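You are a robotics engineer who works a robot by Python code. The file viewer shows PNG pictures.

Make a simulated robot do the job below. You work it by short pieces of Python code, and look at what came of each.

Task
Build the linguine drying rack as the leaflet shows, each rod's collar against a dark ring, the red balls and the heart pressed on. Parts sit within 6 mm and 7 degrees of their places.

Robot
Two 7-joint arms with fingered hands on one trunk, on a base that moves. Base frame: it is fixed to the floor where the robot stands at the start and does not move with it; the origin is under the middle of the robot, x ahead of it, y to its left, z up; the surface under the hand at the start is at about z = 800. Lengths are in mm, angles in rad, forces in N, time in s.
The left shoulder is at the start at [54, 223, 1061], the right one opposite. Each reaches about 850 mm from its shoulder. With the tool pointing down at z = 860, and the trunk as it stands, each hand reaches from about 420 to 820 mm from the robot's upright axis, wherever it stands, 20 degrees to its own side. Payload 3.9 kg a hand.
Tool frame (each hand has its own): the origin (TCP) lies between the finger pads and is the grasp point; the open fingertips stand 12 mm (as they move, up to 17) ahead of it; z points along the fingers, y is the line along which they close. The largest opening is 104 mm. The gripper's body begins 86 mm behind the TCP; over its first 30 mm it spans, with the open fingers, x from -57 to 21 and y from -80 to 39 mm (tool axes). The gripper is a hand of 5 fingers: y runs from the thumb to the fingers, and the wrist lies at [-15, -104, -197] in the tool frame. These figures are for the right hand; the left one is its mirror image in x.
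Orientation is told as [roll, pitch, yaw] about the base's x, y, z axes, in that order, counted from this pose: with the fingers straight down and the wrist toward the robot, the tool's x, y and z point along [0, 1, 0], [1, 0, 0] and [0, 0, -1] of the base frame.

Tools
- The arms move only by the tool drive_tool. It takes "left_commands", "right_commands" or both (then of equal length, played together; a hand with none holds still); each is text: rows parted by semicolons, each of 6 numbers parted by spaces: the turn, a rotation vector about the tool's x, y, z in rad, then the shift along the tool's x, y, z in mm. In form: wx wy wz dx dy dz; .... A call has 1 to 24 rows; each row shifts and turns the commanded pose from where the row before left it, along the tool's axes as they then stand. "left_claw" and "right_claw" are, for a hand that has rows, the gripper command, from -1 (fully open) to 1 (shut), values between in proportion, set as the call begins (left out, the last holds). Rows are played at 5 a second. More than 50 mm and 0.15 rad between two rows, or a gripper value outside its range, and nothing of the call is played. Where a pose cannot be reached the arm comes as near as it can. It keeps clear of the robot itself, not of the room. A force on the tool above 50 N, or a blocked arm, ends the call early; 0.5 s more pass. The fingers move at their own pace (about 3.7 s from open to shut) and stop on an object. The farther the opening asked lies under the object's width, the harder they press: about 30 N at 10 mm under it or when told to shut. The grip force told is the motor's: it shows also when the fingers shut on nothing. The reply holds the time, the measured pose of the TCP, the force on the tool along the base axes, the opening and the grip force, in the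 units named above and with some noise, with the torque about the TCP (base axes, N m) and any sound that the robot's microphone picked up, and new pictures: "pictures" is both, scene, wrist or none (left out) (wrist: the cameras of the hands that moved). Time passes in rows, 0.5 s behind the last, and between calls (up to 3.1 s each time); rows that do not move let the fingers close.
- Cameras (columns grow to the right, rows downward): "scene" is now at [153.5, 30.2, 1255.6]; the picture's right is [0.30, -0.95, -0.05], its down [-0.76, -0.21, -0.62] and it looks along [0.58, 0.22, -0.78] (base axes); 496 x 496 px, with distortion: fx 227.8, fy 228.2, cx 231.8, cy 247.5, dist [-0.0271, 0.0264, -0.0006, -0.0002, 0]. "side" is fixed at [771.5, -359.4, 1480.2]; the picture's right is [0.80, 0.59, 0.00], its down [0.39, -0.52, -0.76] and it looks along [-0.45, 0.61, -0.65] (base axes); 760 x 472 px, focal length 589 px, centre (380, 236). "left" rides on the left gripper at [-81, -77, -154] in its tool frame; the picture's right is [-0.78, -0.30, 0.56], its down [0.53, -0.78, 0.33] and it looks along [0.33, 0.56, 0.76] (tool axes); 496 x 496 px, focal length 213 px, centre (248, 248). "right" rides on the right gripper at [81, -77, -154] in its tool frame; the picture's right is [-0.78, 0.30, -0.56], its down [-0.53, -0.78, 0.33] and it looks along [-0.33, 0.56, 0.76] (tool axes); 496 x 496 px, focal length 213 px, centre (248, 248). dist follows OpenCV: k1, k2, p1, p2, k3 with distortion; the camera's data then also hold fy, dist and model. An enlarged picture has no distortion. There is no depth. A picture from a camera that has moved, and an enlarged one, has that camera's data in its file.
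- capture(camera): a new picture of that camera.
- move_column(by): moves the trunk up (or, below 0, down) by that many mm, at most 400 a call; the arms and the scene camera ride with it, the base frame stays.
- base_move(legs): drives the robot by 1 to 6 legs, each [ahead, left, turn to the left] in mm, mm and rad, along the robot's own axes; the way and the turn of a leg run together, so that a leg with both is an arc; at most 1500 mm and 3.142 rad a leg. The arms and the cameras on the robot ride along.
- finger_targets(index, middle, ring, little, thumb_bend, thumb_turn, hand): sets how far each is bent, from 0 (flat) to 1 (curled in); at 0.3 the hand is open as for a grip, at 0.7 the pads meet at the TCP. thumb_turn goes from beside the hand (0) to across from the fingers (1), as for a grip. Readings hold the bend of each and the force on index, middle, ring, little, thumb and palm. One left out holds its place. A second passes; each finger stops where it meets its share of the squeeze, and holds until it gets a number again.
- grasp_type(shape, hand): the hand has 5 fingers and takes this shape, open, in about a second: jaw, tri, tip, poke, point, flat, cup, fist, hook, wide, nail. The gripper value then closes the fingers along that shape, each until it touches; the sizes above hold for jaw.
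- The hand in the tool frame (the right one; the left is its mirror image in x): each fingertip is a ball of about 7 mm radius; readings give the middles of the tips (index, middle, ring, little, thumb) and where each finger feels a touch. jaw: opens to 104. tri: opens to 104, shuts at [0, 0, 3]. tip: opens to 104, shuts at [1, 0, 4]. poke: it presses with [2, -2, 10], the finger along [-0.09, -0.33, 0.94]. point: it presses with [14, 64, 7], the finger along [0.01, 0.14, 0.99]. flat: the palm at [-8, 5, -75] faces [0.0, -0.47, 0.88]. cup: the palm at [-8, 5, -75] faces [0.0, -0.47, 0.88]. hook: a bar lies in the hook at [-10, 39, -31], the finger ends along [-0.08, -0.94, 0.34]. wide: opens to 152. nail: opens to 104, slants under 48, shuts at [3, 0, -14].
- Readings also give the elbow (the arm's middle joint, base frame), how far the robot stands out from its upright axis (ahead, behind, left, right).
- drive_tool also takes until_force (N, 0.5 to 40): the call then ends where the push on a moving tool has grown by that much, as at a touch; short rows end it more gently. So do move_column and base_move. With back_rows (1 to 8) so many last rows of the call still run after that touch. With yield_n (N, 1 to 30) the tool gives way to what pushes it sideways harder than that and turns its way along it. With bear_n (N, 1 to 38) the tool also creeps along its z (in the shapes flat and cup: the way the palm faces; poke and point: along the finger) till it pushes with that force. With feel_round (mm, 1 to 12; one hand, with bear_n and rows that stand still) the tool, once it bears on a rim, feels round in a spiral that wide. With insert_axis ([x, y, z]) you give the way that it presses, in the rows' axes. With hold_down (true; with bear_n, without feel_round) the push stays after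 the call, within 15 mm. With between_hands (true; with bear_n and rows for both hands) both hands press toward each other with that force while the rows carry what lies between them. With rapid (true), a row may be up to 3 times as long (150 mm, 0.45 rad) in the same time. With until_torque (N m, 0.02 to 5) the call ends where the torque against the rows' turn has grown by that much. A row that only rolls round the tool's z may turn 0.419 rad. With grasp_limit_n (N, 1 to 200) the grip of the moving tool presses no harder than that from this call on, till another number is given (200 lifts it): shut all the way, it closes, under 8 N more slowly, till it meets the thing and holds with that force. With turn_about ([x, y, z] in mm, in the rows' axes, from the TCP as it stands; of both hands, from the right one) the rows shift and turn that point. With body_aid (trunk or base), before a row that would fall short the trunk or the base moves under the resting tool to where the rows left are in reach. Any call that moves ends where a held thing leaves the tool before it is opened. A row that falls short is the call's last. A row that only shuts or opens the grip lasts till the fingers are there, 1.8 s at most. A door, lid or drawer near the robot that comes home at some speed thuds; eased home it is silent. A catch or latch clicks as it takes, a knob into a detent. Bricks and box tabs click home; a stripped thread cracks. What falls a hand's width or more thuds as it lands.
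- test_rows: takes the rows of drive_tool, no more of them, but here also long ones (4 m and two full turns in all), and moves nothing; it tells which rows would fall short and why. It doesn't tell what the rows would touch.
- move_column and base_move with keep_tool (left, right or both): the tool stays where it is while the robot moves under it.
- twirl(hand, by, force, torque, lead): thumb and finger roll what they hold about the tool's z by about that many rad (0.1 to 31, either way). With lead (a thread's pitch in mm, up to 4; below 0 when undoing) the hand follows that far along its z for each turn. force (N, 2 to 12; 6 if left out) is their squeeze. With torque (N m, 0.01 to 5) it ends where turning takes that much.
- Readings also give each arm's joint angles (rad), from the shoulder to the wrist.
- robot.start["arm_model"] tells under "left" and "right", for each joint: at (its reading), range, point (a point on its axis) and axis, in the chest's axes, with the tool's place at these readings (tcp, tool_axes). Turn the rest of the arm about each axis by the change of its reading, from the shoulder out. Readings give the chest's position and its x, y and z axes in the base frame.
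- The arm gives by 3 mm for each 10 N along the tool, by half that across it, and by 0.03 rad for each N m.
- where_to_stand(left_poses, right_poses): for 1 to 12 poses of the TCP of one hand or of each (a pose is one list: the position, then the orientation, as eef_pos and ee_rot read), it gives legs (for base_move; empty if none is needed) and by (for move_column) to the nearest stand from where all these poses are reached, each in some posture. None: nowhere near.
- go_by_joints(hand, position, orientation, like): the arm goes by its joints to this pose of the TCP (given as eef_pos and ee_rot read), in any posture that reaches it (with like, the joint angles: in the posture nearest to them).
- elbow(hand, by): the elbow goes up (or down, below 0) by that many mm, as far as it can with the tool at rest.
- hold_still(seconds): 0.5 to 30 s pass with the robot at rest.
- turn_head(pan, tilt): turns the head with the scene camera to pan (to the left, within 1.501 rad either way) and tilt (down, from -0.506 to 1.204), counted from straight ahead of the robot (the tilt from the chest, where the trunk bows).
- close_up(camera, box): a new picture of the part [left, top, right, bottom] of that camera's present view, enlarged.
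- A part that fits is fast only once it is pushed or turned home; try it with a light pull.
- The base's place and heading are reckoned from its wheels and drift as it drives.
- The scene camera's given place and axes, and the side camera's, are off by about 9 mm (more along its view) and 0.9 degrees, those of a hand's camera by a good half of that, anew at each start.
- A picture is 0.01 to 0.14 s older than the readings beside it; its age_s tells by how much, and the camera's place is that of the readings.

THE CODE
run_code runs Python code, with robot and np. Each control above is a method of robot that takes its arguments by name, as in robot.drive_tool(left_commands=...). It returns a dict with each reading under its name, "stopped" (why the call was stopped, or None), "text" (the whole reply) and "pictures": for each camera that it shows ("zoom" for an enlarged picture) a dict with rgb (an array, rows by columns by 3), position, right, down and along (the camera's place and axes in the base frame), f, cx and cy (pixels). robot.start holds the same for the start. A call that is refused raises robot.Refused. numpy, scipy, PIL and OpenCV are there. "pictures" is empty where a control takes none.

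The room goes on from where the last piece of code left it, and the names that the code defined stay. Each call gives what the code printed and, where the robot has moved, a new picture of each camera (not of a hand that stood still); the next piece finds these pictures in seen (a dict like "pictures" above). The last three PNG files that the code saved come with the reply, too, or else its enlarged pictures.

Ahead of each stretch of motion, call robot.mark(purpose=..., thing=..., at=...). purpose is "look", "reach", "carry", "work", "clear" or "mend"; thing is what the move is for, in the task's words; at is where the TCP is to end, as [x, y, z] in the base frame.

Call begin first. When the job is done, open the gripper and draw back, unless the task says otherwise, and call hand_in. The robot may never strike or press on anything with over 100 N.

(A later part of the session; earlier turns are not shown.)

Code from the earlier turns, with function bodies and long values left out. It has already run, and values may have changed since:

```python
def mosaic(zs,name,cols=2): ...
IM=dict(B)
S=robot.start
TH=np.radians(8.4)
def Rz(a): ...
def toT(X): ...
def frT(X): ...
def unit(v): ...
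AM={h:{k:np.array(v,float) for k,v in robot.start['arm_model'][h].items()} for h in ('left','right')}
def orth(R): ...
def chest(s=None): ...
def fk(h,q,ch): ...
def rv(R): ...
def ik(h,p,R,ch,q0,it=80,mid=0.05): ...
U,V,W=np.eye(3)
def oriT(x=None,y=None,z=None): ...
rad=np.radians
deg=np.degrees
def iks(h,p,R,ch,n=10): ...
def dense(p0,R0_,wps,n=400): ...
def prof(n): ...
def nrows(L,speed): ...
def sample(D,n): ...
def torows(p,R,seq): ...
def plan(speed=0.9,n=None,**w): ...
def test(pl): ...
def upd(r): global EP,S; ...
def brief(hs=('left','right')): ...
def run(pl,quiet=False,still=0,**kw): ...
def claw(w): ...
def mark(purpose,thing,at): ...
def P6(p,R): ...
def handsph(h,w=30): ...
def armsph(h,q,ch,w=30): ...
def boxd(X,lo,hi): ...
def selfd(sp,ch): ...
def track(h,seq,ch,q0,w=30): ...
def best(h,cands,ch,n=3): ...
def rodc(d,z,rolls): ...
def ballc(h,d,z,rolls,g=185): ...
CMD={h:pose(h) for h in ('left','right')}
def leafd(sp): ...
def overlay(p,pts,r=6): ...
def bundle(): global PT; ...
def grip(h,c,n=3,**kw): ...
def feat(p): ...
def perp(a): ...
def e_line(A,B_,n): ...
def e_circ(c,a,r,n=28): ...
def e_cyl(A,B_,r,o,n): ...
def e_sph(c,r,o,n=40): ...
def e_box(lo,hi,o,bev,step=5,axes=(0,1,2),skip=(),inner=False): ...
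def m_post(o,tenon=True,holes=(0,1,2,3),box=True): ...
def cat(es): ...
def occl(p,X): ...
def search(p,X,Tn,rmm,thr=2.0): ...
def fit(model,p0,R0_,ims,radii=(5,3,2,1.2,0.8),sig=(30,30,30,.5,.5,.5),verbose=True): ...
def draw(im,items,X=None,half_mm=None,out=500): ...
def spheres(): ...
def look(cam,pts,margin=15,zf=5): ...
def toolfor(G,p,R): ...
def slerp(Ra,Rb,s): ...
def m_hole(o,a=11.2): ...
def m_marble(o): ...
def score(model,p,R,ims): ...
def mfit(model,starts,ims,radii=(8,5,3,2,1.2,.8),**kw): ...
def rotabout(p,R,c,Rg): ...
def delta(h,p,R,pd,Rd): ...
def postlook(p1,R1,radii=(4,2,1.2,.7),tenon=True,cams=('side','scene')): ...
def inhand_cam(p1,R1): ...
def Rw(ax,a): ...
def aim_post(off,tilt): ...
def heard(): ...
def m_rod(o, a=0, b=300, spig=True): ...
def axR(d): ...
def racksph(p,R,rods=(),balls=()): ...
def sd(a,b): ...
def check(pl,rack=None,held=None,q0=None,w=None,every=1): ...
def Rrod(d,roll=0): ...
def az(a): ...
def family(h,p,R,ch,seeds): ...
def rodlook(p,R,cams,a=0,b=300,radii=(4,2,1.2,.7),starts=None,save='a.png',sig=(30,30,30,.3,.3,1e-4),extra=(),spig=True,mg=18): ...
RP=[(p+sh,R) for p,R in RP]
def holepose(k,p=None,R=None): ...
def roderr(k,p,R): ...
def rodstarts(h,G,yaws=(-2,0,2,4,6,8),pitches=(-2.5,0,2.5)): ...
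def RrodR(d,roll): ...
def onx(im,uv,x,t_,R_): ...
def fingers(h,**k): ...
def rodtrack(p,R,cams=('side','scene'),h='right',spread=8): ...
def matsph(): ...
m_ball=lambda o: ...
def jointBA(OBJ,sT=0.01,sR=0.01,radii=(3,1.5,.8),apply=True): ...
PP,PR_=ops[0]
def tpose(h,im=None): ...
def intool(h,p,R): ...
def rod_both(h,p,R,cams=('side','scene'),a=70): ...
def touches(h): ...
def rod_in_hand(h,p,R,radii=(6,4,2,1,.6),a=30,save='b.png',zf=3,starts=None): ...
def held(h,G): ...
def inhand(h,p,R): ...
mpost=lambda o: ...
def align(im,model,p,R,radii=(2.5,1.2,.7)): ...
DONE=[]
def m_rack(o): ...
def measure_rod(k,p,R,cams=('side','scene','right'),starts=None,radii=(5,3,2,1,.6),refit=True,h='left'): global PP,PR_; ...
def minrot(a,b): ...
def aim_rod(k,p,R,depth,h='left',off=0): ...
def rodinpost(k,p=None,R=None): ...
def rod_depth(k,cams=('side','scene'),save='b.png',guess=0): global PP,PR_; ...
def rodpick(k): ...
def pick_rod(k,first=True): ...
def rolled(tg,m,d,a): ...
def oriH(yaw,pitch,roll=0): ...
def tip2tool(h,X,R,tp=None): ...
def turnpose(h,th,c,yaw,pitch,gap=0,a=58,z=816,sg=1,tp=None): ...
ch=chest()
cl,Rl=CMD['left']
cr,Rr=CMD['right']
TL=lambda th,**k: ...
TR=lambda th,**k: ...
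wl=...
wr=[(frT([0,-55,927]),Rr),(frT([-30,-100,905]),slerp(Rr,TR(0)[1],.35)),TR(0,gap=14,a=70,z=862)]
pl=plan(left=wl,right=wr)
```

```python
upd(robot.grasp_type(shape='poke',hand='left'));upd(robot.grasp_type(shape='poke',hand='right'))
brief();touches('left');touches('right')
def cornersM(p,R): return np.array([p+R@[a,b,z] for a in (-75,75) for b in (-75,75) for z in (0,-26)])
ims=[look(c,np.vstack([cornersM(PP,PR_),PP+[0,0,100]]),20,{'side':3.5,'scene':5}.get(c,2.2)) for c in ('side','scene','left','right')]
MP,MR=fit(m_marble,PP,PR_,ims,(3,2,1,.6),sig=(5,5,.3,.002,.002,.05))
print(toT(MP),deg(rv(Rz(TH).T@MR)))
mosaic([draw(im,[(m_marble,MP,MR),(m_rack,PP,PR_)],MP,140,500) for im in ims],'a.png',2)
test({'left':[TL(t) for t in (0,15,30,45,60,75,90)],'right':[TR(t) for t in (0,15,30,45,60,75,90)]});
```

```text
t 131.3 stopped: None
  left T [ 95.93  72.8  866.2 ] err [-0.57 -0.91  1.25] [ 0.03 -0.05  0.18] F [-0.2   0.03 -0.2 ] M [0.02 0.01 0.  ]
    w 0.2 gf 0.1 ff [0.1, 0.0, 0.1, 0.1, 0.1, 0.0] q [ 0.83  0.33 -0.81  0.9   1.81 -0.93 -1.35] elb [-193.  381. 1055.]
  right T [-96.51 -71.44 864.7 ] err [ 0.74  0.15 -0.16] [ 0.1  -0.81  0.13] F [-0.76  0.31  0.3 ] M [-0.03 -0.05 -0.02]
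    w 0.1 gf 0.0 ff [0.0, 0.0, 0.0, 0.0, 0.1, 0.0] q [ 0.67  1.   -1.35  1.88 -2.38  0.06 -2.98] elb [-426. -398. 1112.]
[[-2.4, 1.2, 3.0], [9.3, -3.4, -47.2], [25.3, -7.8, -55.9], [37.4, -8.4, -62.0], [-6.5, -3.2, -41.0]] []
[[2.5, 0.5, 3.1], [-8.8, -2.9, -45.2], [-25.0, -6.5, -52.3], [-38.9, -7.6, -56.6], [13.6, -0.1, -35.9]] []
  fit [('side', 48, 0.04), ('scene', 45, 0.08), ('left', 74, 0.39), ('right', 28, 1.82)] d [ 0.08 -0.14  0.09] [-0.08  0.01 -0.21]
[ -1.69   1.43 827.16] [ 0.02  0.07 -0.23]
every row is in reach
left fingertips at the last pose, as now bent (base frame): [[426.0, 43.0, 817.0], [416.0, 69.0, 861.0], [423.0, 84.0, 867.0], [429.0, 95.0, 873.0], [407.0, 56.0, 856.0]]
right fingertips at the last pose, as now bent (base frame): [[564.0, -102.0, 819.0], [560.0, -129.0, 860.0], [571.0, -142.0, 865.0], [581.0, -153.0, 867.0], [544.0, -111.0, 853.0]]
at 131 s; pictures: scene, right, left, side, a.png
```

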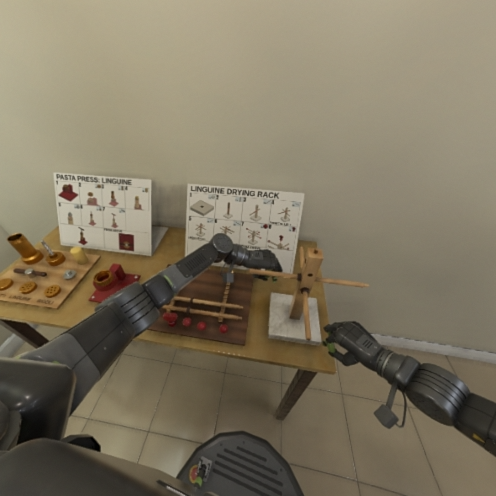

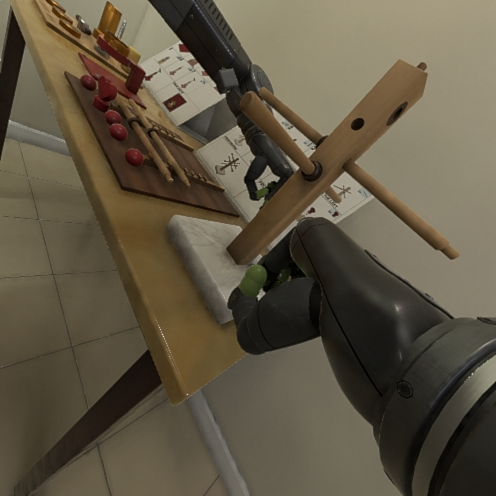

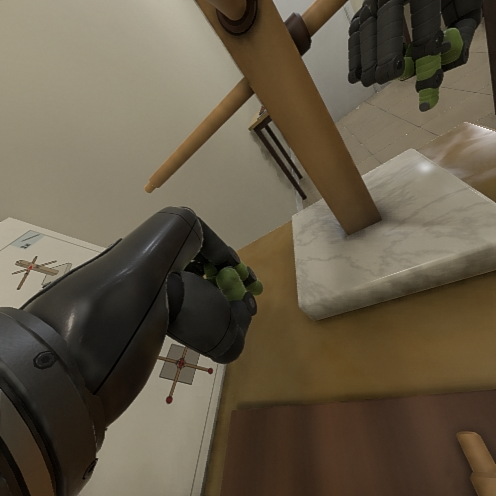

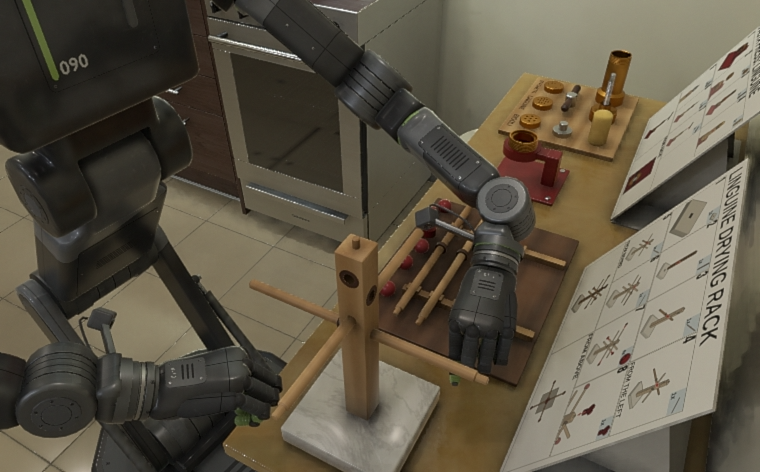

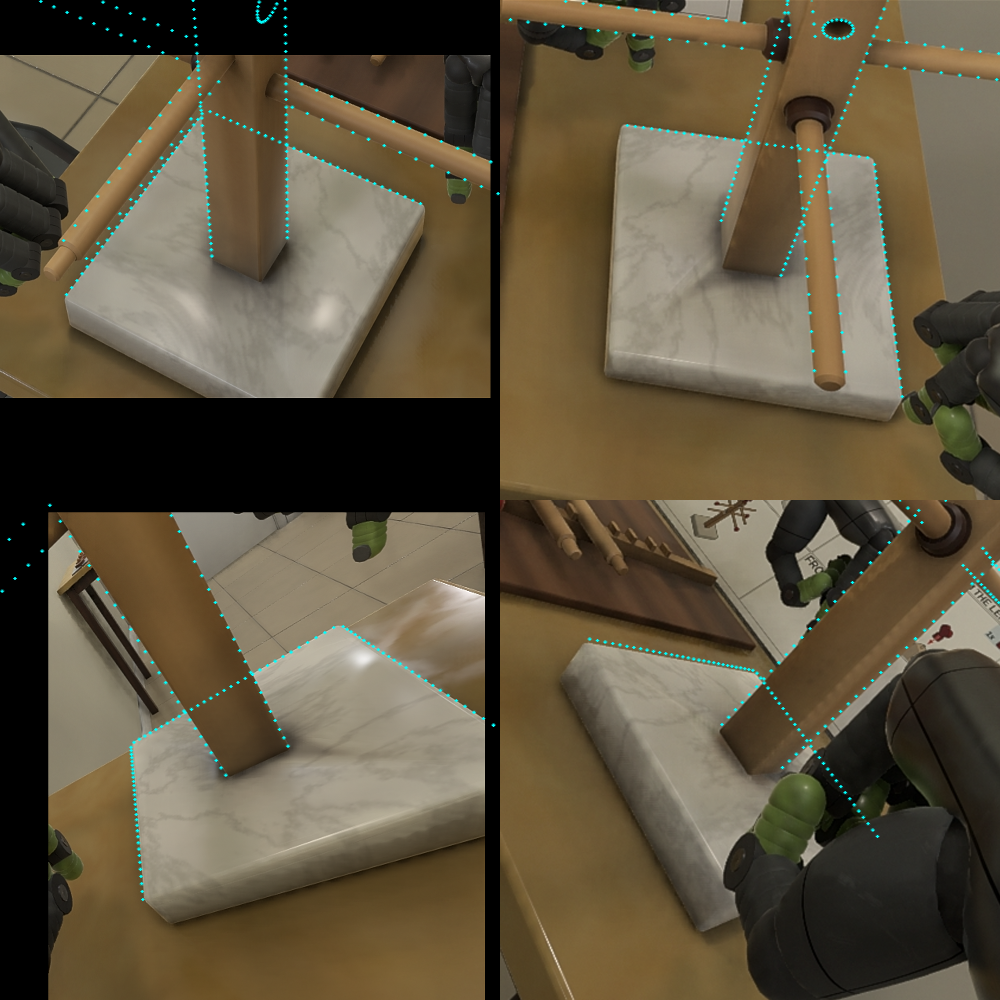

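```python
mark('work','base',TL(90)[0])
pl=plan(left=[TL(0,gap=9,a=62,z=835),TL(0,gap=5,a=58,z=814)],right=[TR(0,gap=9,a=62,z=835),TR(0,gap=5,a=58,z=814)],n=5)
run(pl,quiet=True)
ths=[-1,2,5,9,13,17,21,25,28,30]
r=run({'left':[TL(t,z=814) for t in ths],'right':[TR(t,z=814) for t in ths]},until_force=18,grasp_limit_n=200)
touches('left');touches('right')
def rackfit(p,R,cams=('side','scene'),yaws=(0,),save='a.png'):
    global PP,PR_
    ims=[look(c,np.vstack([cornersM(p,R),racksph(p,R,DONE)[:,:3]]),15,{'side':3.0,'scene':4}.get(c,2.0)) for c in cams]
    mm=lambda o:m_rack(o)+m_marble(o)
    p=p.copy();p[2]=827.1
    p,R=mfit(mm,[(p,Rz(rad(a))@R) for a in yaws],ims,sig=(15,15,.3,.002,.002,.2))
    PP,PR_=fit(lambda o:m_post(o,False,holes=[k for k in range(4) if k not in DONE])+m_marble(o),p,R,ims,(1.2,.7),sig=(3,3,.2,.002,.002,.02))
    print('rack',toT(PP),deg(rv(Rz(TH).T@PR_)))
    if save: mosaic([draw(im,[(mm,PP,PR_)],PP+[0,0,130],190,650) for im in ims],save,2)
    return ims
rackfit(MP,Rz(rad(28))@MR,yaws=(-8,-4,0));
```

```text
t 135.8 stopped: None
  > left joints allow a turn about the tool's z of: [1.92, -0.175]
  > right joints allow a turn about the tool's z of: [0.175, -1.222]
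  left T [ 44.15  97.32 819.4 ] err [1.98 2.08 2.45] [ 0.34 -0.43  0.02] F [3.83 2.67 0.7 ] M [-0.01  0.02 -0.02]
    w 0.2 gf 0.1 ff [5.2, 0.0, 0.0, 0.0, 0.0, 0.1] q [ 0.59  0.48 -0.83  1.22  1.72 -0.67 -1.19] elb [-247.  434. 1019.]
  right T [-44.38 -92.88 817.9 ] err [-1.21 -0.09  1.04] [ 0.05 -0.47 -0.28] F [-4.32 -1.89 -0.6 ] M [ 0.03 -0.03 -0.03]
    w 0.1 gf 0.0 ff [4.9, 0.1, 0.0, 0.1, 0.0, 0.1] q [ 0.99  0.86 -1.77  1.53 -2.42 -0.22 -2.79] elb [-356. -380. 1127.]
[[-2.7, -1.5, 2.5], [9.3, -3.4, -47.2], [25.3, -7.8, -55.9], [37.4, -8.4, -62.0], [-6.5, -3.2, -41.0]] ['left_touch: [[-9.4, 2.5, -4.5], -, -, -, -]']
[[2.3, 0.0, 2.6], [-9.6, -4.2, -46.9], [-24.6, -6.9, -54.5], [-37.9, -9.4, -62.2], [6.4, -2.4, -41.4]] ['right_touch: [[-2.8, 7.6, 2.9], -, -, -, -]']
  scores [np.float64(0.55), np.float64(0.55), np.float64(0.55)]
  fit [('side', 267, 0.29), ('scene', 284, 0.14)] d [ 0.    0.02 -0.01] [ 0.01 -0.    0.  ]
  fit [('side', 186, 0.11), ('scene', 175, 0.19)] d [ 0.02 -0.03  0.17] [-0.04 -0.05  1.44]
rack [ -2.25   6.98 827.17] [ 0.04  0.01 27.95]
at 136 s; pictures: scene, right, left, side, a.png
```

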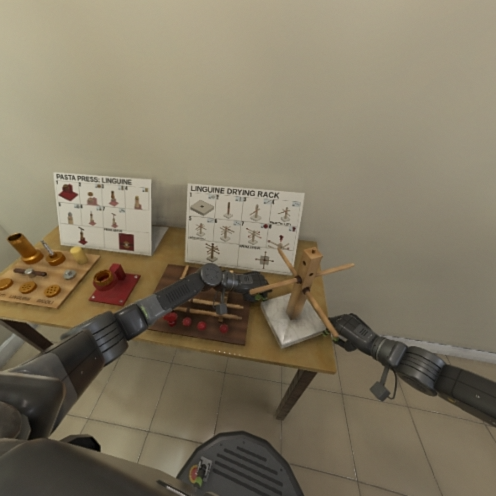

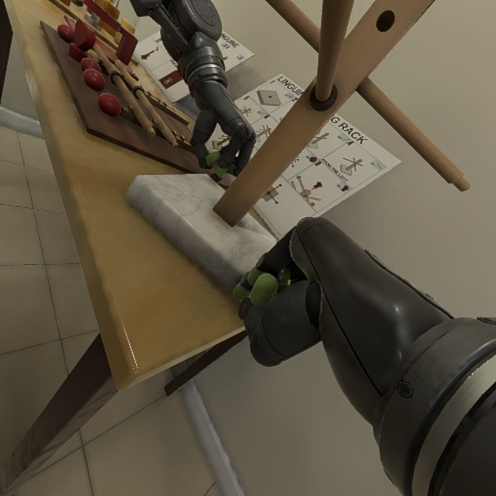

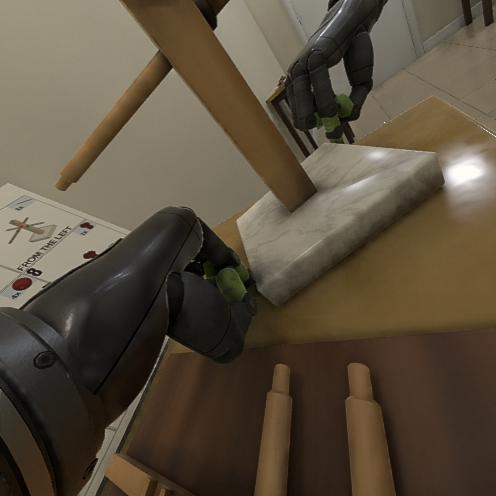

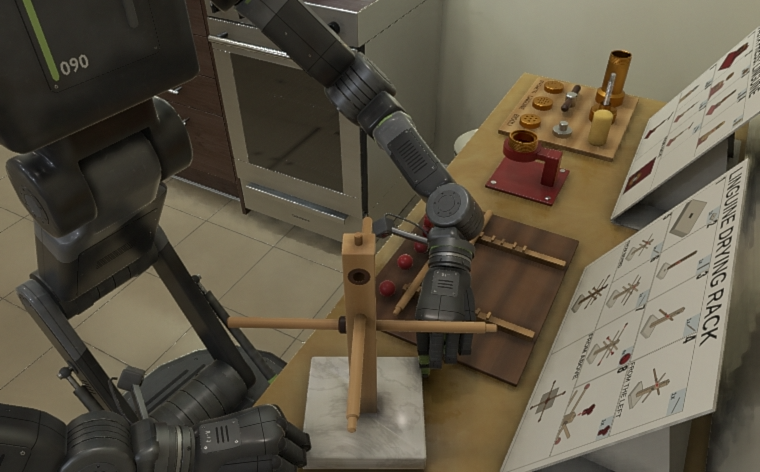

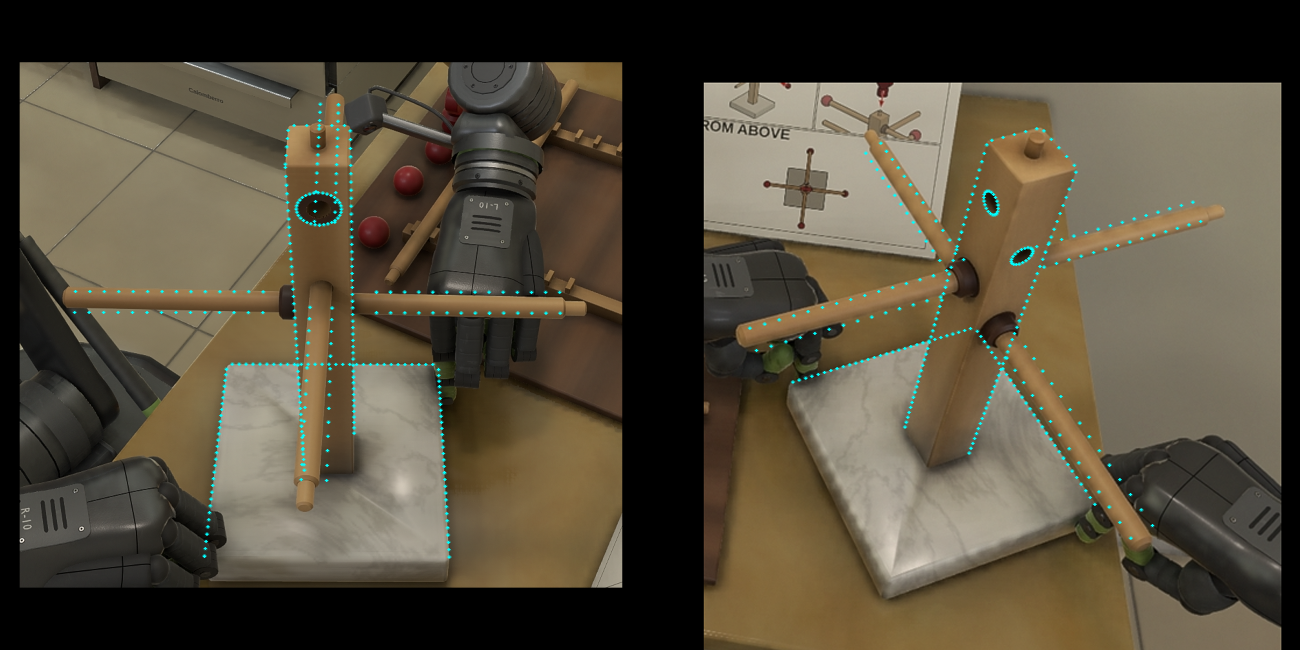

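```python
ch=chest()
def azv(a): return np.array([np.cos(rad(a)),np.sin(rad(a)),0])
for al in (0,10,20,30,45):
    for k,a in ((3,al),(2,al+90)):
        n=Rz(TH)@azv(a);z=150+30*k+3;o=[]
        for roll in (-60,-45,-30,-15,0,20,40):
            Rt=Rrod(-azv(a),roll)
            b=best('left',[(roll,[(PP+n*s+[0,0,z],Rt) for s in (225,170,100,40)])],ch,3)
            o.append('%d:%.2f'%(roll,b[0]))
        print('rod',k+1,'az',a,o)
```

```text
rod 4 az 0 ['-60:-1.00', '-45:-1.00', '-30:-1.00', '-15:-1.00', '0:-1.00', '20:-1.00', '40:-1.00']
rod 3 az 90 ['-60:0.26', '-45:0.14', '-30:0.16', '-15:0.14', '0:0.39', '20:0.60', '40:0.45']
rod 4 az 10 ['-60:-1.00', '-45:-1.00', '-30:-1.00', '-15:-1.00', '0:-1.00', '20:-1.00', '40:-1.00']
rod 3 az 100 ['-60:0.01', '-45:-1.00', '-30:0.00', '-15:0.14', '0:0.27', '20:0.51', '40:0.47']
rod 4 az 20 ['-60:0.12', '-45:0.26', '-30:0.24', '-15:0.07', '0:-1.00', '20:-1.00', '40:-1.00']
rod 3 az 110 ['-60:-0.25', '-45:-0.45', '-30:-0.35', '-15:-0.10', '0:0.19', '20:0.39', '40:0.52']
rod 4 az 30 ['-60:0.60', '-45:0.66', '-30:0.66', '-15:0.53', '0:0.27', '20:-1.00', '40:-1.00']
rod 3 az 120 ['-60:-0.36', '-45:-0.47', '-30:-0.39', '-15:0.11', '0:-1.00', '20:0.29', '40:0.49']
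rod 4 az 45 ['-60:0.56', '-45:0.50', '-30:0.53', '-15:0.64', '0:0.75', '20:-1.00', '40:-1.00']
rod 3 az 135 ['-60:-1.00', '-45:-1.00', '-30:-1.00', '-15:-1.00', '0:-1.00', '20:0.22', '40:0.31']
at 136 s; pictures: none, as the robot has not moved
```

```python
for al,sh in ((110,(-22,8)),(115,(-15,8)),(105,(-27,15))):
    C=frT([sh[0],sh[1],827.1]);print('==',al,sh)
    for k,a,rolls in ((3,al-90,(-45,-30,-15,0)),(2,al,(0,20,30,40))):
        n=Rz(TH)@azv(a);z=150+30*k+3;o=[]
        for roll in rolls:
            Rt=Rrod(-azv(a),roll)
            b=best('left',[(roll,[(C+n*s+[0,0,z],Rt) for s in (225,170,100,40)])],ch,3)
            o.append('%d:%.2f'%(roll,b[0]))
        print('rod',k+1,'az',a,o)
    for h,k,a in (('left',0,al),('right',2,al+180)):
        n=Rz(TH)@azv(a);o=[]
        for roll in range(-180,180,30):
            Rt=oriT(z=-azv(a),y=W)@Rz(rad(roll))
            b=best(h,[(roll,[(C+n*s+[0,0,150+30*k],Rt) for s in (200,150)])],ch,4)
            o.append('%d:%.2f'%(roll,b[0]))
        print('ball',h,o)
```

```text
== 110 (-22, 8)
rod 4 az 20 ['-45:0.44', '-30:0.44', '-15:-1.00', '0:0.00']
rod 3 az 110 ['0:0.12', '20:0.32', '30:-1.00', '40:0.50']
ball left ['-180:-1.00', '-150:0.23', '-120:0.27', '-90:0.42', '-60:0.63', '-30:0.73', '0:0.36', '30:0.61', '60:0.63', '90:0.80', '120:0.74', '150:0.52']
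ball right ['-180:-1.00', '-150:-1.00', '-120:-1.00', '-90:-1.00', '-60:-1.00', '-30:-1.00', '0:-1.00', '30:-1.00', '60:-1.00', '90:-1.00', '120:-0.01', '150:-1.00']
== 115 (-15, 8)
rod 4 az 25 ['-45:0.59', '-30:0.47', '-15:0.45', '0:0.19']
rod 3 az 115 ['0:0.12', '20:-1.00', '30:0.40', '40:0.47']
ball left ['-180:-1.00', '-150:0.17', '-120:0.19', '-90:0.38', '-60:0.58', '-30:0.79', '0:0.87', '30:0.72', '60:0.28', '90:0.84', '120:0.25', '150:0.13']
ball right ['-180:-1.00', '-150:-1.00', '-120:-1.00', '-90:-1.00', '-60:-1.00', '-30:-1.00', '0:-1.00', '30:-1.00', '60:-1.00', '90:-1.00', '120:-1.00', '150:-1.00']
== 105 (-27, 15)
rod 4 az 15 ['-45:-1.00', '-30:0.27', '-15:0.14', '0:-1.00']
rod 3 az 105 ['0:-1.00', '20:-1.00', '30:0.46', '40:0.47']
ball left ['-180:0.43', '-150:0.32', '-120:0.34', '-90:0.48', '-60:0.62', '-30:0.94', '0:0.69', '30:0.21', '60:0.48', '90:0.64', '120:0.87', '150:0.63']
ball right ['-180:-0.30', '-150:-1.00', '-120:-1.00', '-90:-1.00', '-60:-1.00', '-30:-1.00', '0:-1.00', '30:-1.00', '60:-1.00', '90:0.29', '120:0.43', '150:0.32']
at 136 s; pictures: none, as the robot has not moved
```

```python
import time;t0=time.time()
for h in AM:
    P_=fk(h,np.array(S[h+'_joint angles']),ch)[2];print(h,toT(P_[1]),np.linalg.norm(P_[3]-P_[1]),np.linalg.norm(P_[5]-P_[3]))
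C=frT([-2,7,827.1])
for h,azs in (('left',(70,135,150,165,180,205)),('right',(180,205,225,250,270,280))):
    for a in azs:
        n=Rz(TH)@azv(a);o=[]
        for roll in range(-180,180,45):
            Rt=oriT(z=-azv(a),y=W)@Rz(rad(roll))
            b=best(h,[(roll,[(C+n*s+[0,0,210],Rt) for s in (190,150)])],ch,4)
            o.append('%d:%.2f'%(roll,b[0]))
        print(h,a,o)
print(time.time()-t0)
```

```text
left [-441.05  320.6  1258.87] 328.17184208873624 303.0623648934919
right [-506.04 -120.74 1257.89] 328.20724322232434 303.0579941749373
left 70 ['-180:-1.00', '-135:0.80', '-90:0.70', '-45:0.30', '0:-1.00', '45:-1.00', '90:-1.00', '135:-1.00']
left 135 ['-180:-1.00', '-135:-1.00', '-90:-0.48', '-45:0.20', '0:0.50', '45:0.47', '90:0.30', '135:0.06']
left 150 ['-180:-1.00', '-135:-0.55', '-90:-0.49', '-45:0.03', '0:0.33', '45:0.32', '90:0.09', '135:-1.00']
left 165 ['-180:-1.00', '-135:-1.00', '-90:-0.48', '-45:0.11', '0:0.33', '45:-0.01', '90:-0.36', '135:-1.00']
left 180 ['-180:-0.55', '-135:-1.00', '-90:-0.33', '-45:0.15', '0:-1.00', '45:-0.04', '90:-0.55', '135:-0.46']
left 205 ['-180:-1.00', '-135:-1.00', '-90:-1.00', '-45:-1.00', '0:-1.00', '45:0.06', '90:-0.47', '135:-1.00']
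right 180 ['-180:-1.00', '-135:-1.00', '-90:-1.00', '-45:-0.26', '0:-1.00', '45:0.09', '90:-0.49', '135:-1.00']
right 205 ['-180:-1.00', '-135:0.04', '-90:0.28', '-45:0.45', '0:-1.00', '45:0.15', '90:-1.00', '135:-1.00']
right 225 ['-180:0.17', '-135:0.46', '-90:0.73', '-45:0.80', '0:0.76', '45:0.50', '90:0.20', '135:0.05']
right 250 ['-180:0.76', '-135:0.56', '-90:-1.00', '-45:0.08', '0:0.50', '45:0.97', '90:0.64', '135:0.55']
right 270 ['-180:0.58', '-135:-1.00', '-90:-1.00', '-45:-1.00', '0:-1.00', '45:0.35', '90:0.54', '135:0.79']
right 280 ['-180:-0.01', '-135:-1.00', '-90:-1.00', '-45:-1.00', '0:-1.00', '45:-1.00', '90:0.40', '135:0.50']
3.837852954864502
at 136 s; pictures: none, as the robot has not moved
```

```python
c0=frT([-1.77,1.57,827]);tt=Rz(TH+rad(28))@V;c1=c0+tt*((PP-c0)@tt)
ths=[33,38]+list(np.arange(43,84,5))+[87,90,91.5]
def bl(i): return min(1,(i+1)/4)
pl={'left':[turnpose('left',t,c0+(c1-c0)*bl(i),-80+25*t/90,25,a=58-6*bl(i),z=813) for i,t in enumerate(ths)],
    'right':[turnpose('right',t,c0+(c1-c0)*bl(i),45+5*t/90,28,a=58-6*bl(i),z=813) for i,t in enumerate(ths)]}
q={h:np.array(S[h+'_joint angles']) for h in AM}
for i,t in enumerate(ths):
    o=[]
    for h in AM:
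        q[h],e,mm,P=ik(h,*pl[h][i],ch,q[h],20);o.append((round(e),round(mm,2),round(sd(armsph(h,q[h],ch,0),racksph(c1,Rz(TH+rad(t-2)),[0,1])))))
    if i%3==0 or i==len(ths)-1: print(t,o)
r=run(pl,until_force=18)
touches('left');touches('right')
rackfit(PP,Rz(TH+rad(89)),yaws=(-4,0,3));
```

```text
33 [(0, np.float64(0.87), 51), (0, np.float64(0.31), 57)]
48 [(0, np.float64(0.9), 50), (0, np.float64(0.36), 52)]
63 [(0, np.float64(0.93), 50), (0, np.float64(0.39), 51)]
78 [(0, np.float64(0.84), 51), (0, np.float64(0.41), 38)]
90 [(0, np.float64(0.76), 52), (0, np.float64(0.42), 32)]
91.5 [(0, np.float64(0.75), 52), (0, np.float64(0.42), 31)]
t 140.5 stopped: None
  > left joints allow a turn about the tool's z of: [4.712, -0.698]
  > right joints allow a turn about the tool's z of: [0.349, -1.047]
  left T [-55.26  90.17 817.2 ] err [1.86 0.67 1.25] [ 0.24 -0.4  -0.18] F [2.71 4.65 1.3 ] M [-0.02  0.01 -0.01]
    w 0.2 gf 0.0 ff [4.4, 0.0, 0.0, 0.0, 0.0, 0.1] q [ 0.18  0.53 -0.7   1.76  0.72 -0.48 -0.24] elb [-356.  466.  976.]
  right T [ 51.54 -79.25 818.3 ] err [ 0.73 -1.53  2.44] [-0.4  -0.78  0.02] F [-1.24 -4.27  0.9 ] M [-0.04  0.04  0.03]
    w 0.1 gf 0.0 ff [5.1, 0.1, 0.1, 0.0, 0.0, 0.0] q [ 1.21  0.55 -2.06  1.08 -2.5  -0.45 -2.43] elb [-267. -313. 1148.]
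[[-3.9, -5.4, -0.3], [9.3, -3.4, -47.2], [25.3, -7.8, -55.9], [37.4, -8.4, -62.0], [-6.5, -3.2, -41.0]] ['left_touch: [[-6.8, 0.6, 1.1], -, -, -, -]']
[[2.3, 0.0, 2.6], [-9.6, -4.2, -46.9], [-24.6, -6.9, -54.5], [-37.9, -9.4, -62.2], [6.4, -2.4, -41.4]] ['right_touch: [[5.4, 9.0, 3.5], -, -, -, -]']
  scores [np.float64(0.58), np.float64(0.57), np.float64(0.25)]
  fit [('side', 302, 0.14), ('scene', 290, 0.28)] d [0.04 0.04 0.  ] [ 0.01 -0.01  0.  ]
  fit [('side', 195, 0.11), ('scene', 192, 0.19)] d [-0.04 -0.21  0.1 ] [-0.06  0.02  1.56]
rack [ -2.59   8.79 827.2 ] [ 0.06 -0.02 87.92]
at 140 s; pictures: scene, right, left, side, a.png
```

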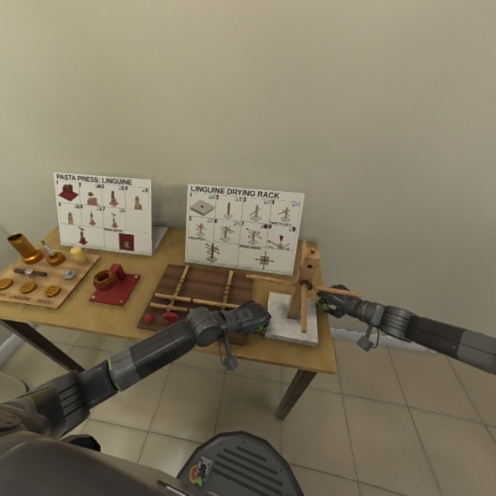

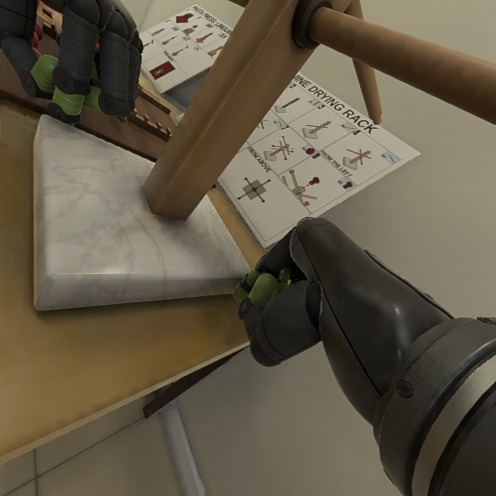

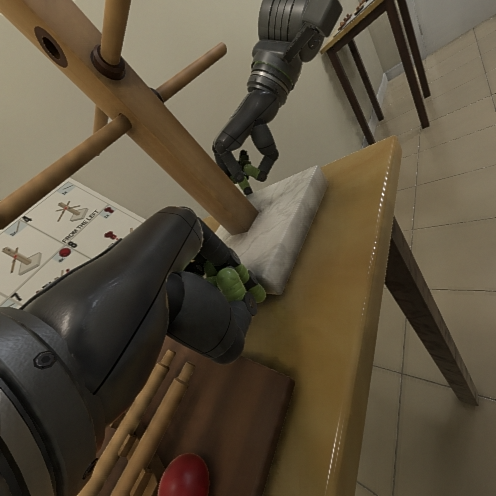

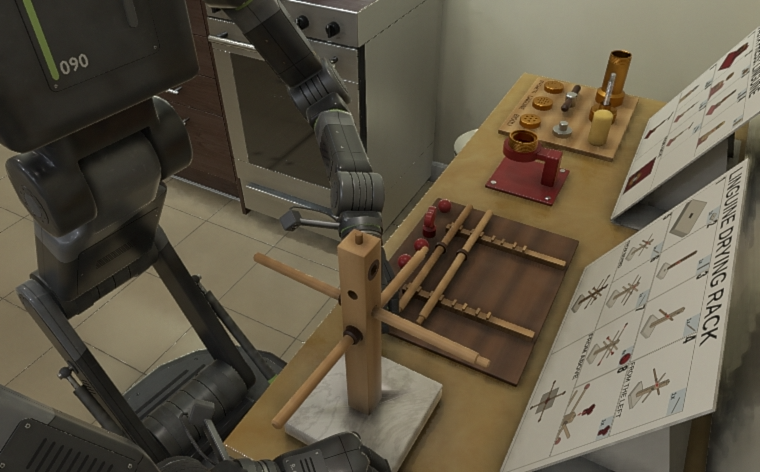

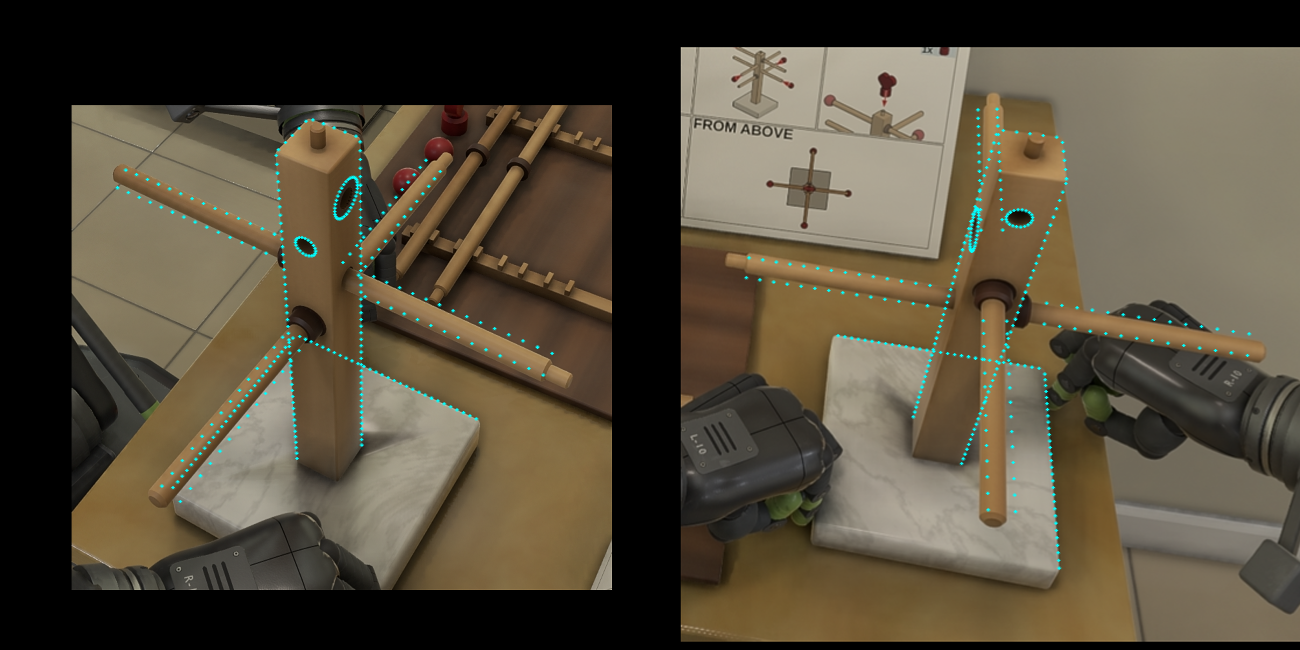

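```python
def m_rack(o): return m_post(o,False,holes=[k for k in range(4) if k not in DONE])
cl,Rl=CMD['left'];cr,Rr=CMD['right']
wl=[(cl+Rz(TH)@[0,12,14],Rl),(frT([-48,150,895]),slerp(Rl,Rrod(-V,0),.3))]
wr=[(cr+Rz(TH)@[-3,-14,10],Rr),(frT([-20,-160,850]),Rr),(frT([-125,-235,930]),oriH(55,40))]
pl=plan(left=wl,right=wr)
obs=np.vstack([racksph(PP,PR_,DONE),matsph()])
check(pl,obs,w={'left':0,'right':0});test(pl)
hov=(rodpick(2)+[0,0,22],Rrod(-V,0))
sv=dict(CMD);CMD['left']=wl[-1]
pl2=plan(left=[(frT([-10,320,890]),slerp(Rl,hov[1],.9)),hov]);CMD.update(sv)
check(pl2,obs,w={'left':90},every=2);
```

```text
0 l [-57.0, 95.0, 823.0] e0 m0.73 self117 leaf184 low807 rack32 | r [48.0, -91.0, 826.0] e0 m0.37 self238 leaf137 low810 rack30 arms164
1 l [-57.0, 106.0, 836.0] e0 m0.68 self121 leaf190 low821 rack28 | r [30.0, -118.0, 836.0] e0 m0.36 self251 leaf170 low820 rack41 arms188
2 l [-56.0, 118.0, 851.0] e0 m0.62 self122 leaf198 low836 rack28 | r [2.0, -142.0, 843.0] e0 m0.35 self264 leaf206 low827 rack45 arms213
3 l [-55.0, 129.0, 865.0] e0 m0.56 self119 leaf204 low850 rack28 | r [-26.0, -165.0, 853.0] e0 m0.32 self263 leaf243 low837 rack50 arms240
4 l [-53.0, 137.0, 875.0] e0 m0.52 self115 leaf208 low860 rack21 | r [-52.0, -186.0, 868.0] e0 m0.27 self254 leaf280 low853 rack65 arms268
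5 l [-51.0, 142.0, 883.0] e0 m0.49 self111 leaf211 low868 rack18 | r [-78.0, -205.0, 887.0] e0 m0.22 self251 leaf317 low871 rack81 arms297
6 l [-50.0, 147.0, 890.0] e0 m0.46 self106 leaf214 low875 rack18 | r [-102.0, -221.0, 908.0] e0 m0.16 self254 leaf351 low891 rack102 arms324
7 l [-49.0, 149.0, 893.0] e0 m0.44 self104 leaf216 low878 rack17 | r [-117.0, -231.0, 922.0] e0 m0.12 self258 leaf373 low906 rack118 arms340
8 l [-48.0, 150.0, 895.0] e0 m0.44 self103 leaf216 low880 rack16 | r [-125.0, -235.0, 930.0] e0 m0.09 self261 leaf384 low914 rack126 arms348
{'left': array([ 0.1 ,  0.52, -0.45,  2.08,  0.44, -0.93,  0.17]), 'right': array([ 1.36,  1.28, -2.13,  1.59, -2.77, -0.83, -2.42])}
every row is in reach
left fingertips at the last pose, as now bent (base frame): [[420.0, 109.0, 894.0], [416.0, 128.0, 939.0], [419.0, 145.0, 946.0], [423.0, 157.0, 951.0], [411.0, 113.0, 934.0]]
right fingertips at the last pose, as now bent (base frame): [[406.0, -277.0, 929.0], [399.0, -314.0, 964.0], [410.0, -328.0, 968.0], [419.0, -339.0, 972.0], [388.0, -304.0, 960.0]]
0 l [-45.0, 165.0, 895.0] e0 m0.43 self98 leaf191 low868 rack22 arms189
2 l [-33.0, 228.0, 894.0] e0 m0.41 self115 leaf176 low872 rack46 arms253
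4 l [-16.0, 298.0, 892.0] e0 m0.46 self142 leaf160 low875 rack47 arms330
6 l [-2.0, 345.0, 862.0] e0 m0.58 self157 leaf133 low849 rack8 arms349
7 l [0.0, 352.0, 851.0] e0 m0.62 self159 leaf126 low838 rack7 arms348
{'left': array([ 0.08,  0.57, -0.15,  1.9 ,  0.32, -1.26,  0.46])}
at 140 s; pictures: scene, side
```

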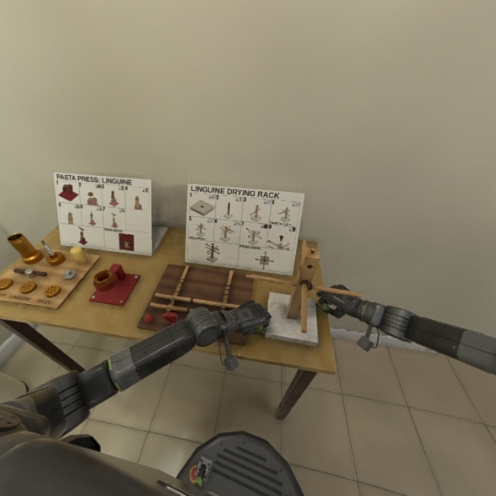

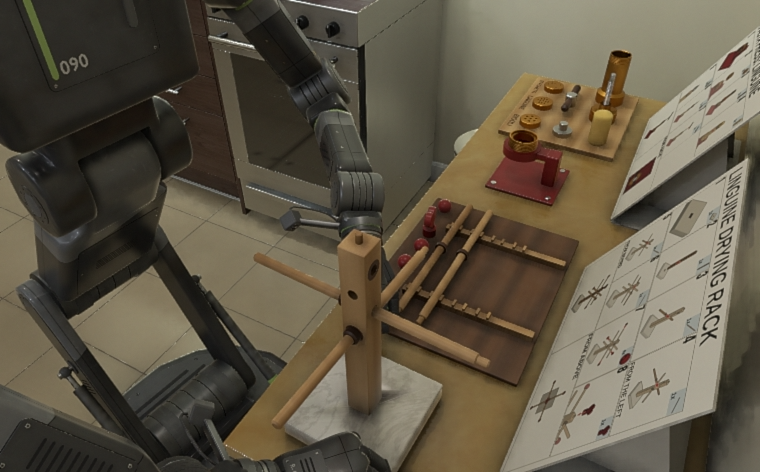

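```python
def Rback(h,nT,fT):
    # palm faces nT, fingers point along fT
    n=unit(nT);f=unit(np.array(fT,float)-n*(n@np.array(fT,float)))
    return oriT(z=.882*n+.471*f,y=.882*f-.471*n)
def palm2tool(h,X,R): return X-R@np.array([-8 if h=='right' else 8,5,-75.]),R
pk=palm2tool('right',frT([-133,-235,977]),Rback('right',V,U))
wl=[(cl+Rz(TH)@[0,12,14],Rl),(frT([-50,150,872]),slerp(Rl,Rrod(-V,0),.1)),(frT([-30,250,893]),slerp(Rl,Rrod(-V,0),.6))]
wr=[(cr+Rz(TH)@[-3,-14,10],Rr),(frT([-20,-160,850]),Rr),(frT([-90,-200,900]),slerp(Rr,pk[1],.4)),pk]
pl=plan(left=wl,right=wr)
check(pl,obs,w={'left':0,'right':0},every=2);r=test(pl)
if r['text'].startswith('every'):
    mark('clear','base',wl[-1][0]);run(pl)
    mark('reach','rod 3',rodpick(2))
    upd(robot.grasp_type(shape='jaw',hand='left'))
    run(plan(left=[(frT([-8,325,885]),slerp(Rl,hov[1],.93)),hov],n=10),left_claw=claw(21),grasp_limit_n=30)
```

```text
0 l [-57.0, 94.0, 821.0] e0 m0.74 self117 leaf183 low806 rack33 | r [47.0, -93.0, 826.0] e0 m0.37 self239 leaf138 low811 rack30 arms164
2 l [-56.0, 113.0, 842.0] e0 m0.66 self123 leaf193 low827 rack27 | r [-4.0, -148.0, 845.0] e0 m0.34 self266 leaf215 low829 rack47 arms212
4 l [-53.0, 134.0, 862.0] e0 m0.59 self128 leaf200 low847 rack27 | r [-55.0, -182.0, 868.0] e0 m0.33 self250 leaf280 low853 rack66 arms267
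6 l [-48.0, 160.0, 875.0] e0 m0.53 self135 leaf204 low860 rack30 | r [-76.0, -194.0, 882.0] e0 m0.38 self248 leaf307 low866 rack78 arms310
8 l [-44.0, 184.0, 883.0] e0 m0.49 self139 leaf205 low867 rack37 | r [-89.0, -200.0, 896.0] e0 m0.45 self250 leaf325 low876 rack88 arms342
10 l [-40.0, 204.0, 887.0] e0 m0.46 self142 leaf206 low872 rack41 | r [-94.0, -199.0, 916.0] e0 m0.53 self253 leaf335 low887 rack92 arms363
12 l [-37.0, 220.0, 890.0] e0 m0.44 self142 leaf206 low876 rack44 | r [-98.0, -196.0, 936.0] e0 m0.65 self253 leaf343 low898 rack90 arms380
14 l [-34.0, 234.0, 892.0] e0 m0.43 self142 leaf206 low878 rack46 | r [-101.0, -188.0, 956.0] e0 m0.78 self249 leaf348 low900 rack83 arms386
16 l [-31.0, 245.0, 893.0] e0 m0.42 self141 leaf205 low879 rack47 | r [-102.0, -175.0, 976.0] e0 m0.68 self226 leaf349 low907 rack78 arms365
18 l [-30.0, 250.0, 893.0] e0 m0.42 self141 leaf204 low879 rack47 | r [-102.0, -166.0, 985.0] e0 m0.62 self207 leaf349 low912 rack75 arms353
{'left': array([ 0.07,  0.65, -0.32,  2.1 ,  0.43, -1.07,  0.39]), 'right': array([ 0.74,  1.25, -1.62,  1.9 , -1.73, -0.72, -1.93])}
every row is in reach
left fingertips at the last pose, as now bent (base frame): [[423.0, 208.0, 893.0], [421.0, 225.0, 939.0], [420.0, 242.0, 946.0], [421.0, 254.0, 951.0], [419.0, 210.0, 934.0]]
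right fingertips at the last pose, as now bent (base frame): [[420.0, -207.0, 988.0], [399.0, -252.0, 977.0], [394.0, -259.0, 960.0], [390.0, -265.0, 947.0], [402.0, -247.0, 992.0]]
t 145.6 stopped: None
  > left joints allow a turn about the tool's z of: [3.84, -1.745]
  > right joints allow a turn about the tool's z of: [0.873, -2.094]
  left T [-28.54 249.17 894.2 ] err [ 1.46 -0.83  1.2 ] [-0.09 -0.35 -0.35] F [-0.09 -0.59  0.2 ] M [0.01 0.03 0.04]
    w 0.2 gf 0.0 ff [0.0, 0.1, 0.1, 0.0, 0.0, 0.0] q [ 0.07  0.62 -0.3   2.09  0.43 -1.08  0.35] elb [-382.  503.  990.]
  right T [-104.   -163.94  986.4 ] err [-1.92  2.55  1.4 ] [ 0.12 -0.78 -0.  ] F [-0.31 -0.76 -0.6 ] M [-0.01  0.01 -0.01]
    w 0.1 gf 0.0 ff [0.0, 0.0, 0.0, 0.0, 0.0, 0.1] q [ 1.04  1.21 -1.99  1.89 -1.65 -0.85 -1.95] elb [-448. -433. 1186.]
t 149.2 stopped: None
  > left joints allow a turn about the tool's z of: [3.491, -3.491]
  left T [  0.41 351.44 851.1 ] err [ 0.28 -0.46  0.04] [-0.17 -0.34 -0.09] F [ 0.67  0.41 -0.6 ] M [-0.   -0.02  0.  ]
    w 21.2 gf 0.1 ff [0.0, 0.0, 0.1, 0.0, 0.0, 0.0] q [ 0.09  0.61 -0.2   1.9   0.33 -1.24  0.51] elb [-373.  500.  993.]
at 149 s; pictures: scene, right, left, side
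```

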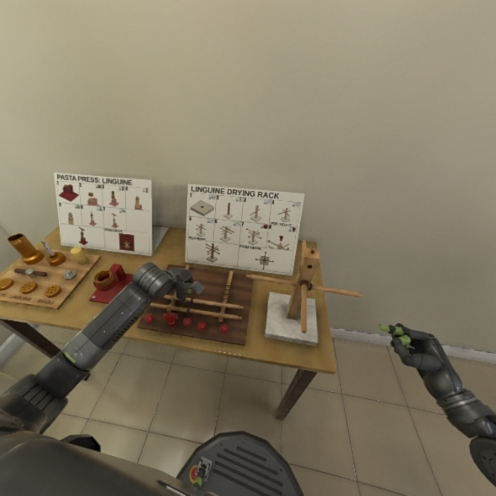

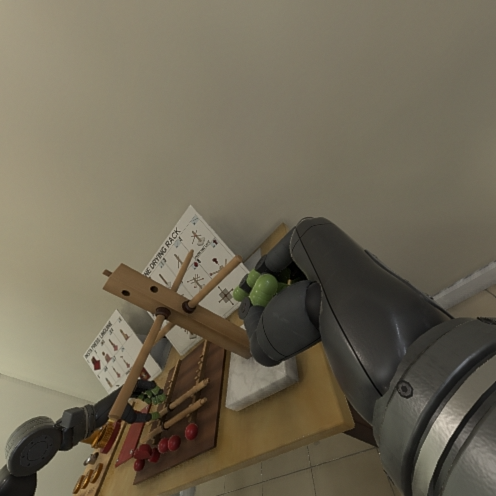

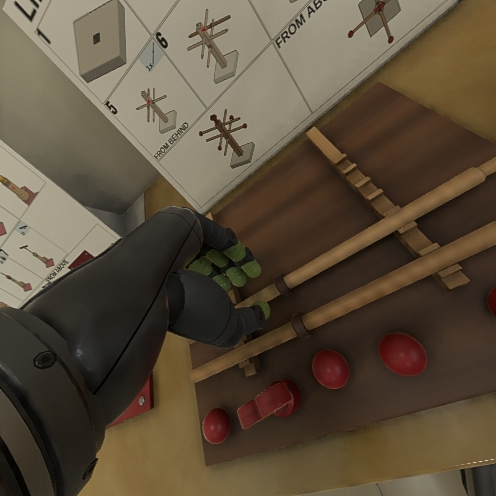

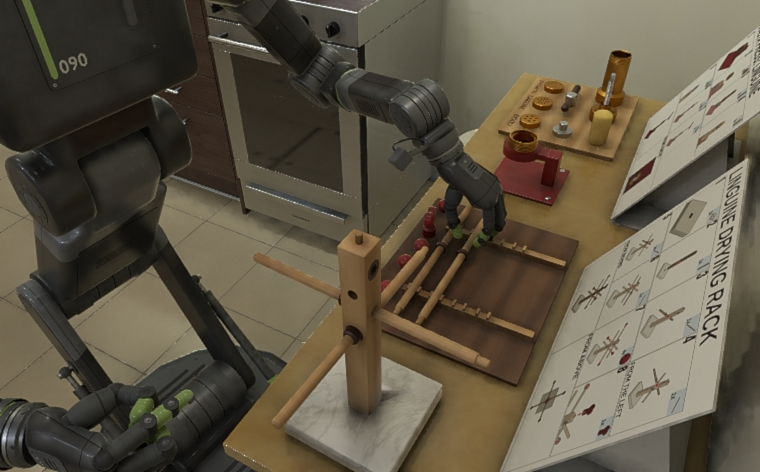

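```python
pr,Rr_,ims=rodlook(*RP[2],('side','scene','left'),radii=(2,1.2,.7),save=None)
print(toT(pr),toT(RP[2][0]));intool('left',pr,Rr_)
HP=frT([-77,376,835])
for c in ('side','scene','left','right'):
    IM['h'+c]=look(c,np.array([HP+[0,0,30],HP-[0,0,30]]),25,{'side':6,'scene':6,'left':4,'right':6}[c])
mosaic([draw(IM['h'+c],[],HP,40,560) for c in ('side','scene','left','right')],'a.png',2)
```

```text
fit [('side', 148, 0.16), ('scene', 129, 0.25), ('left', 122, 0.46)] d [-0.14 -0.25 -0.  ] [-0.02  0.02 -0.  ]
[ -0.05 160.9  825.63] [ -0.19 160.9  825.37]
  static: in tool at x=0 [ 0.    0.06 26.69] from tip 189.1 yaw 0.09 pitch 0.20
at 149 s; pictures: a.png
```

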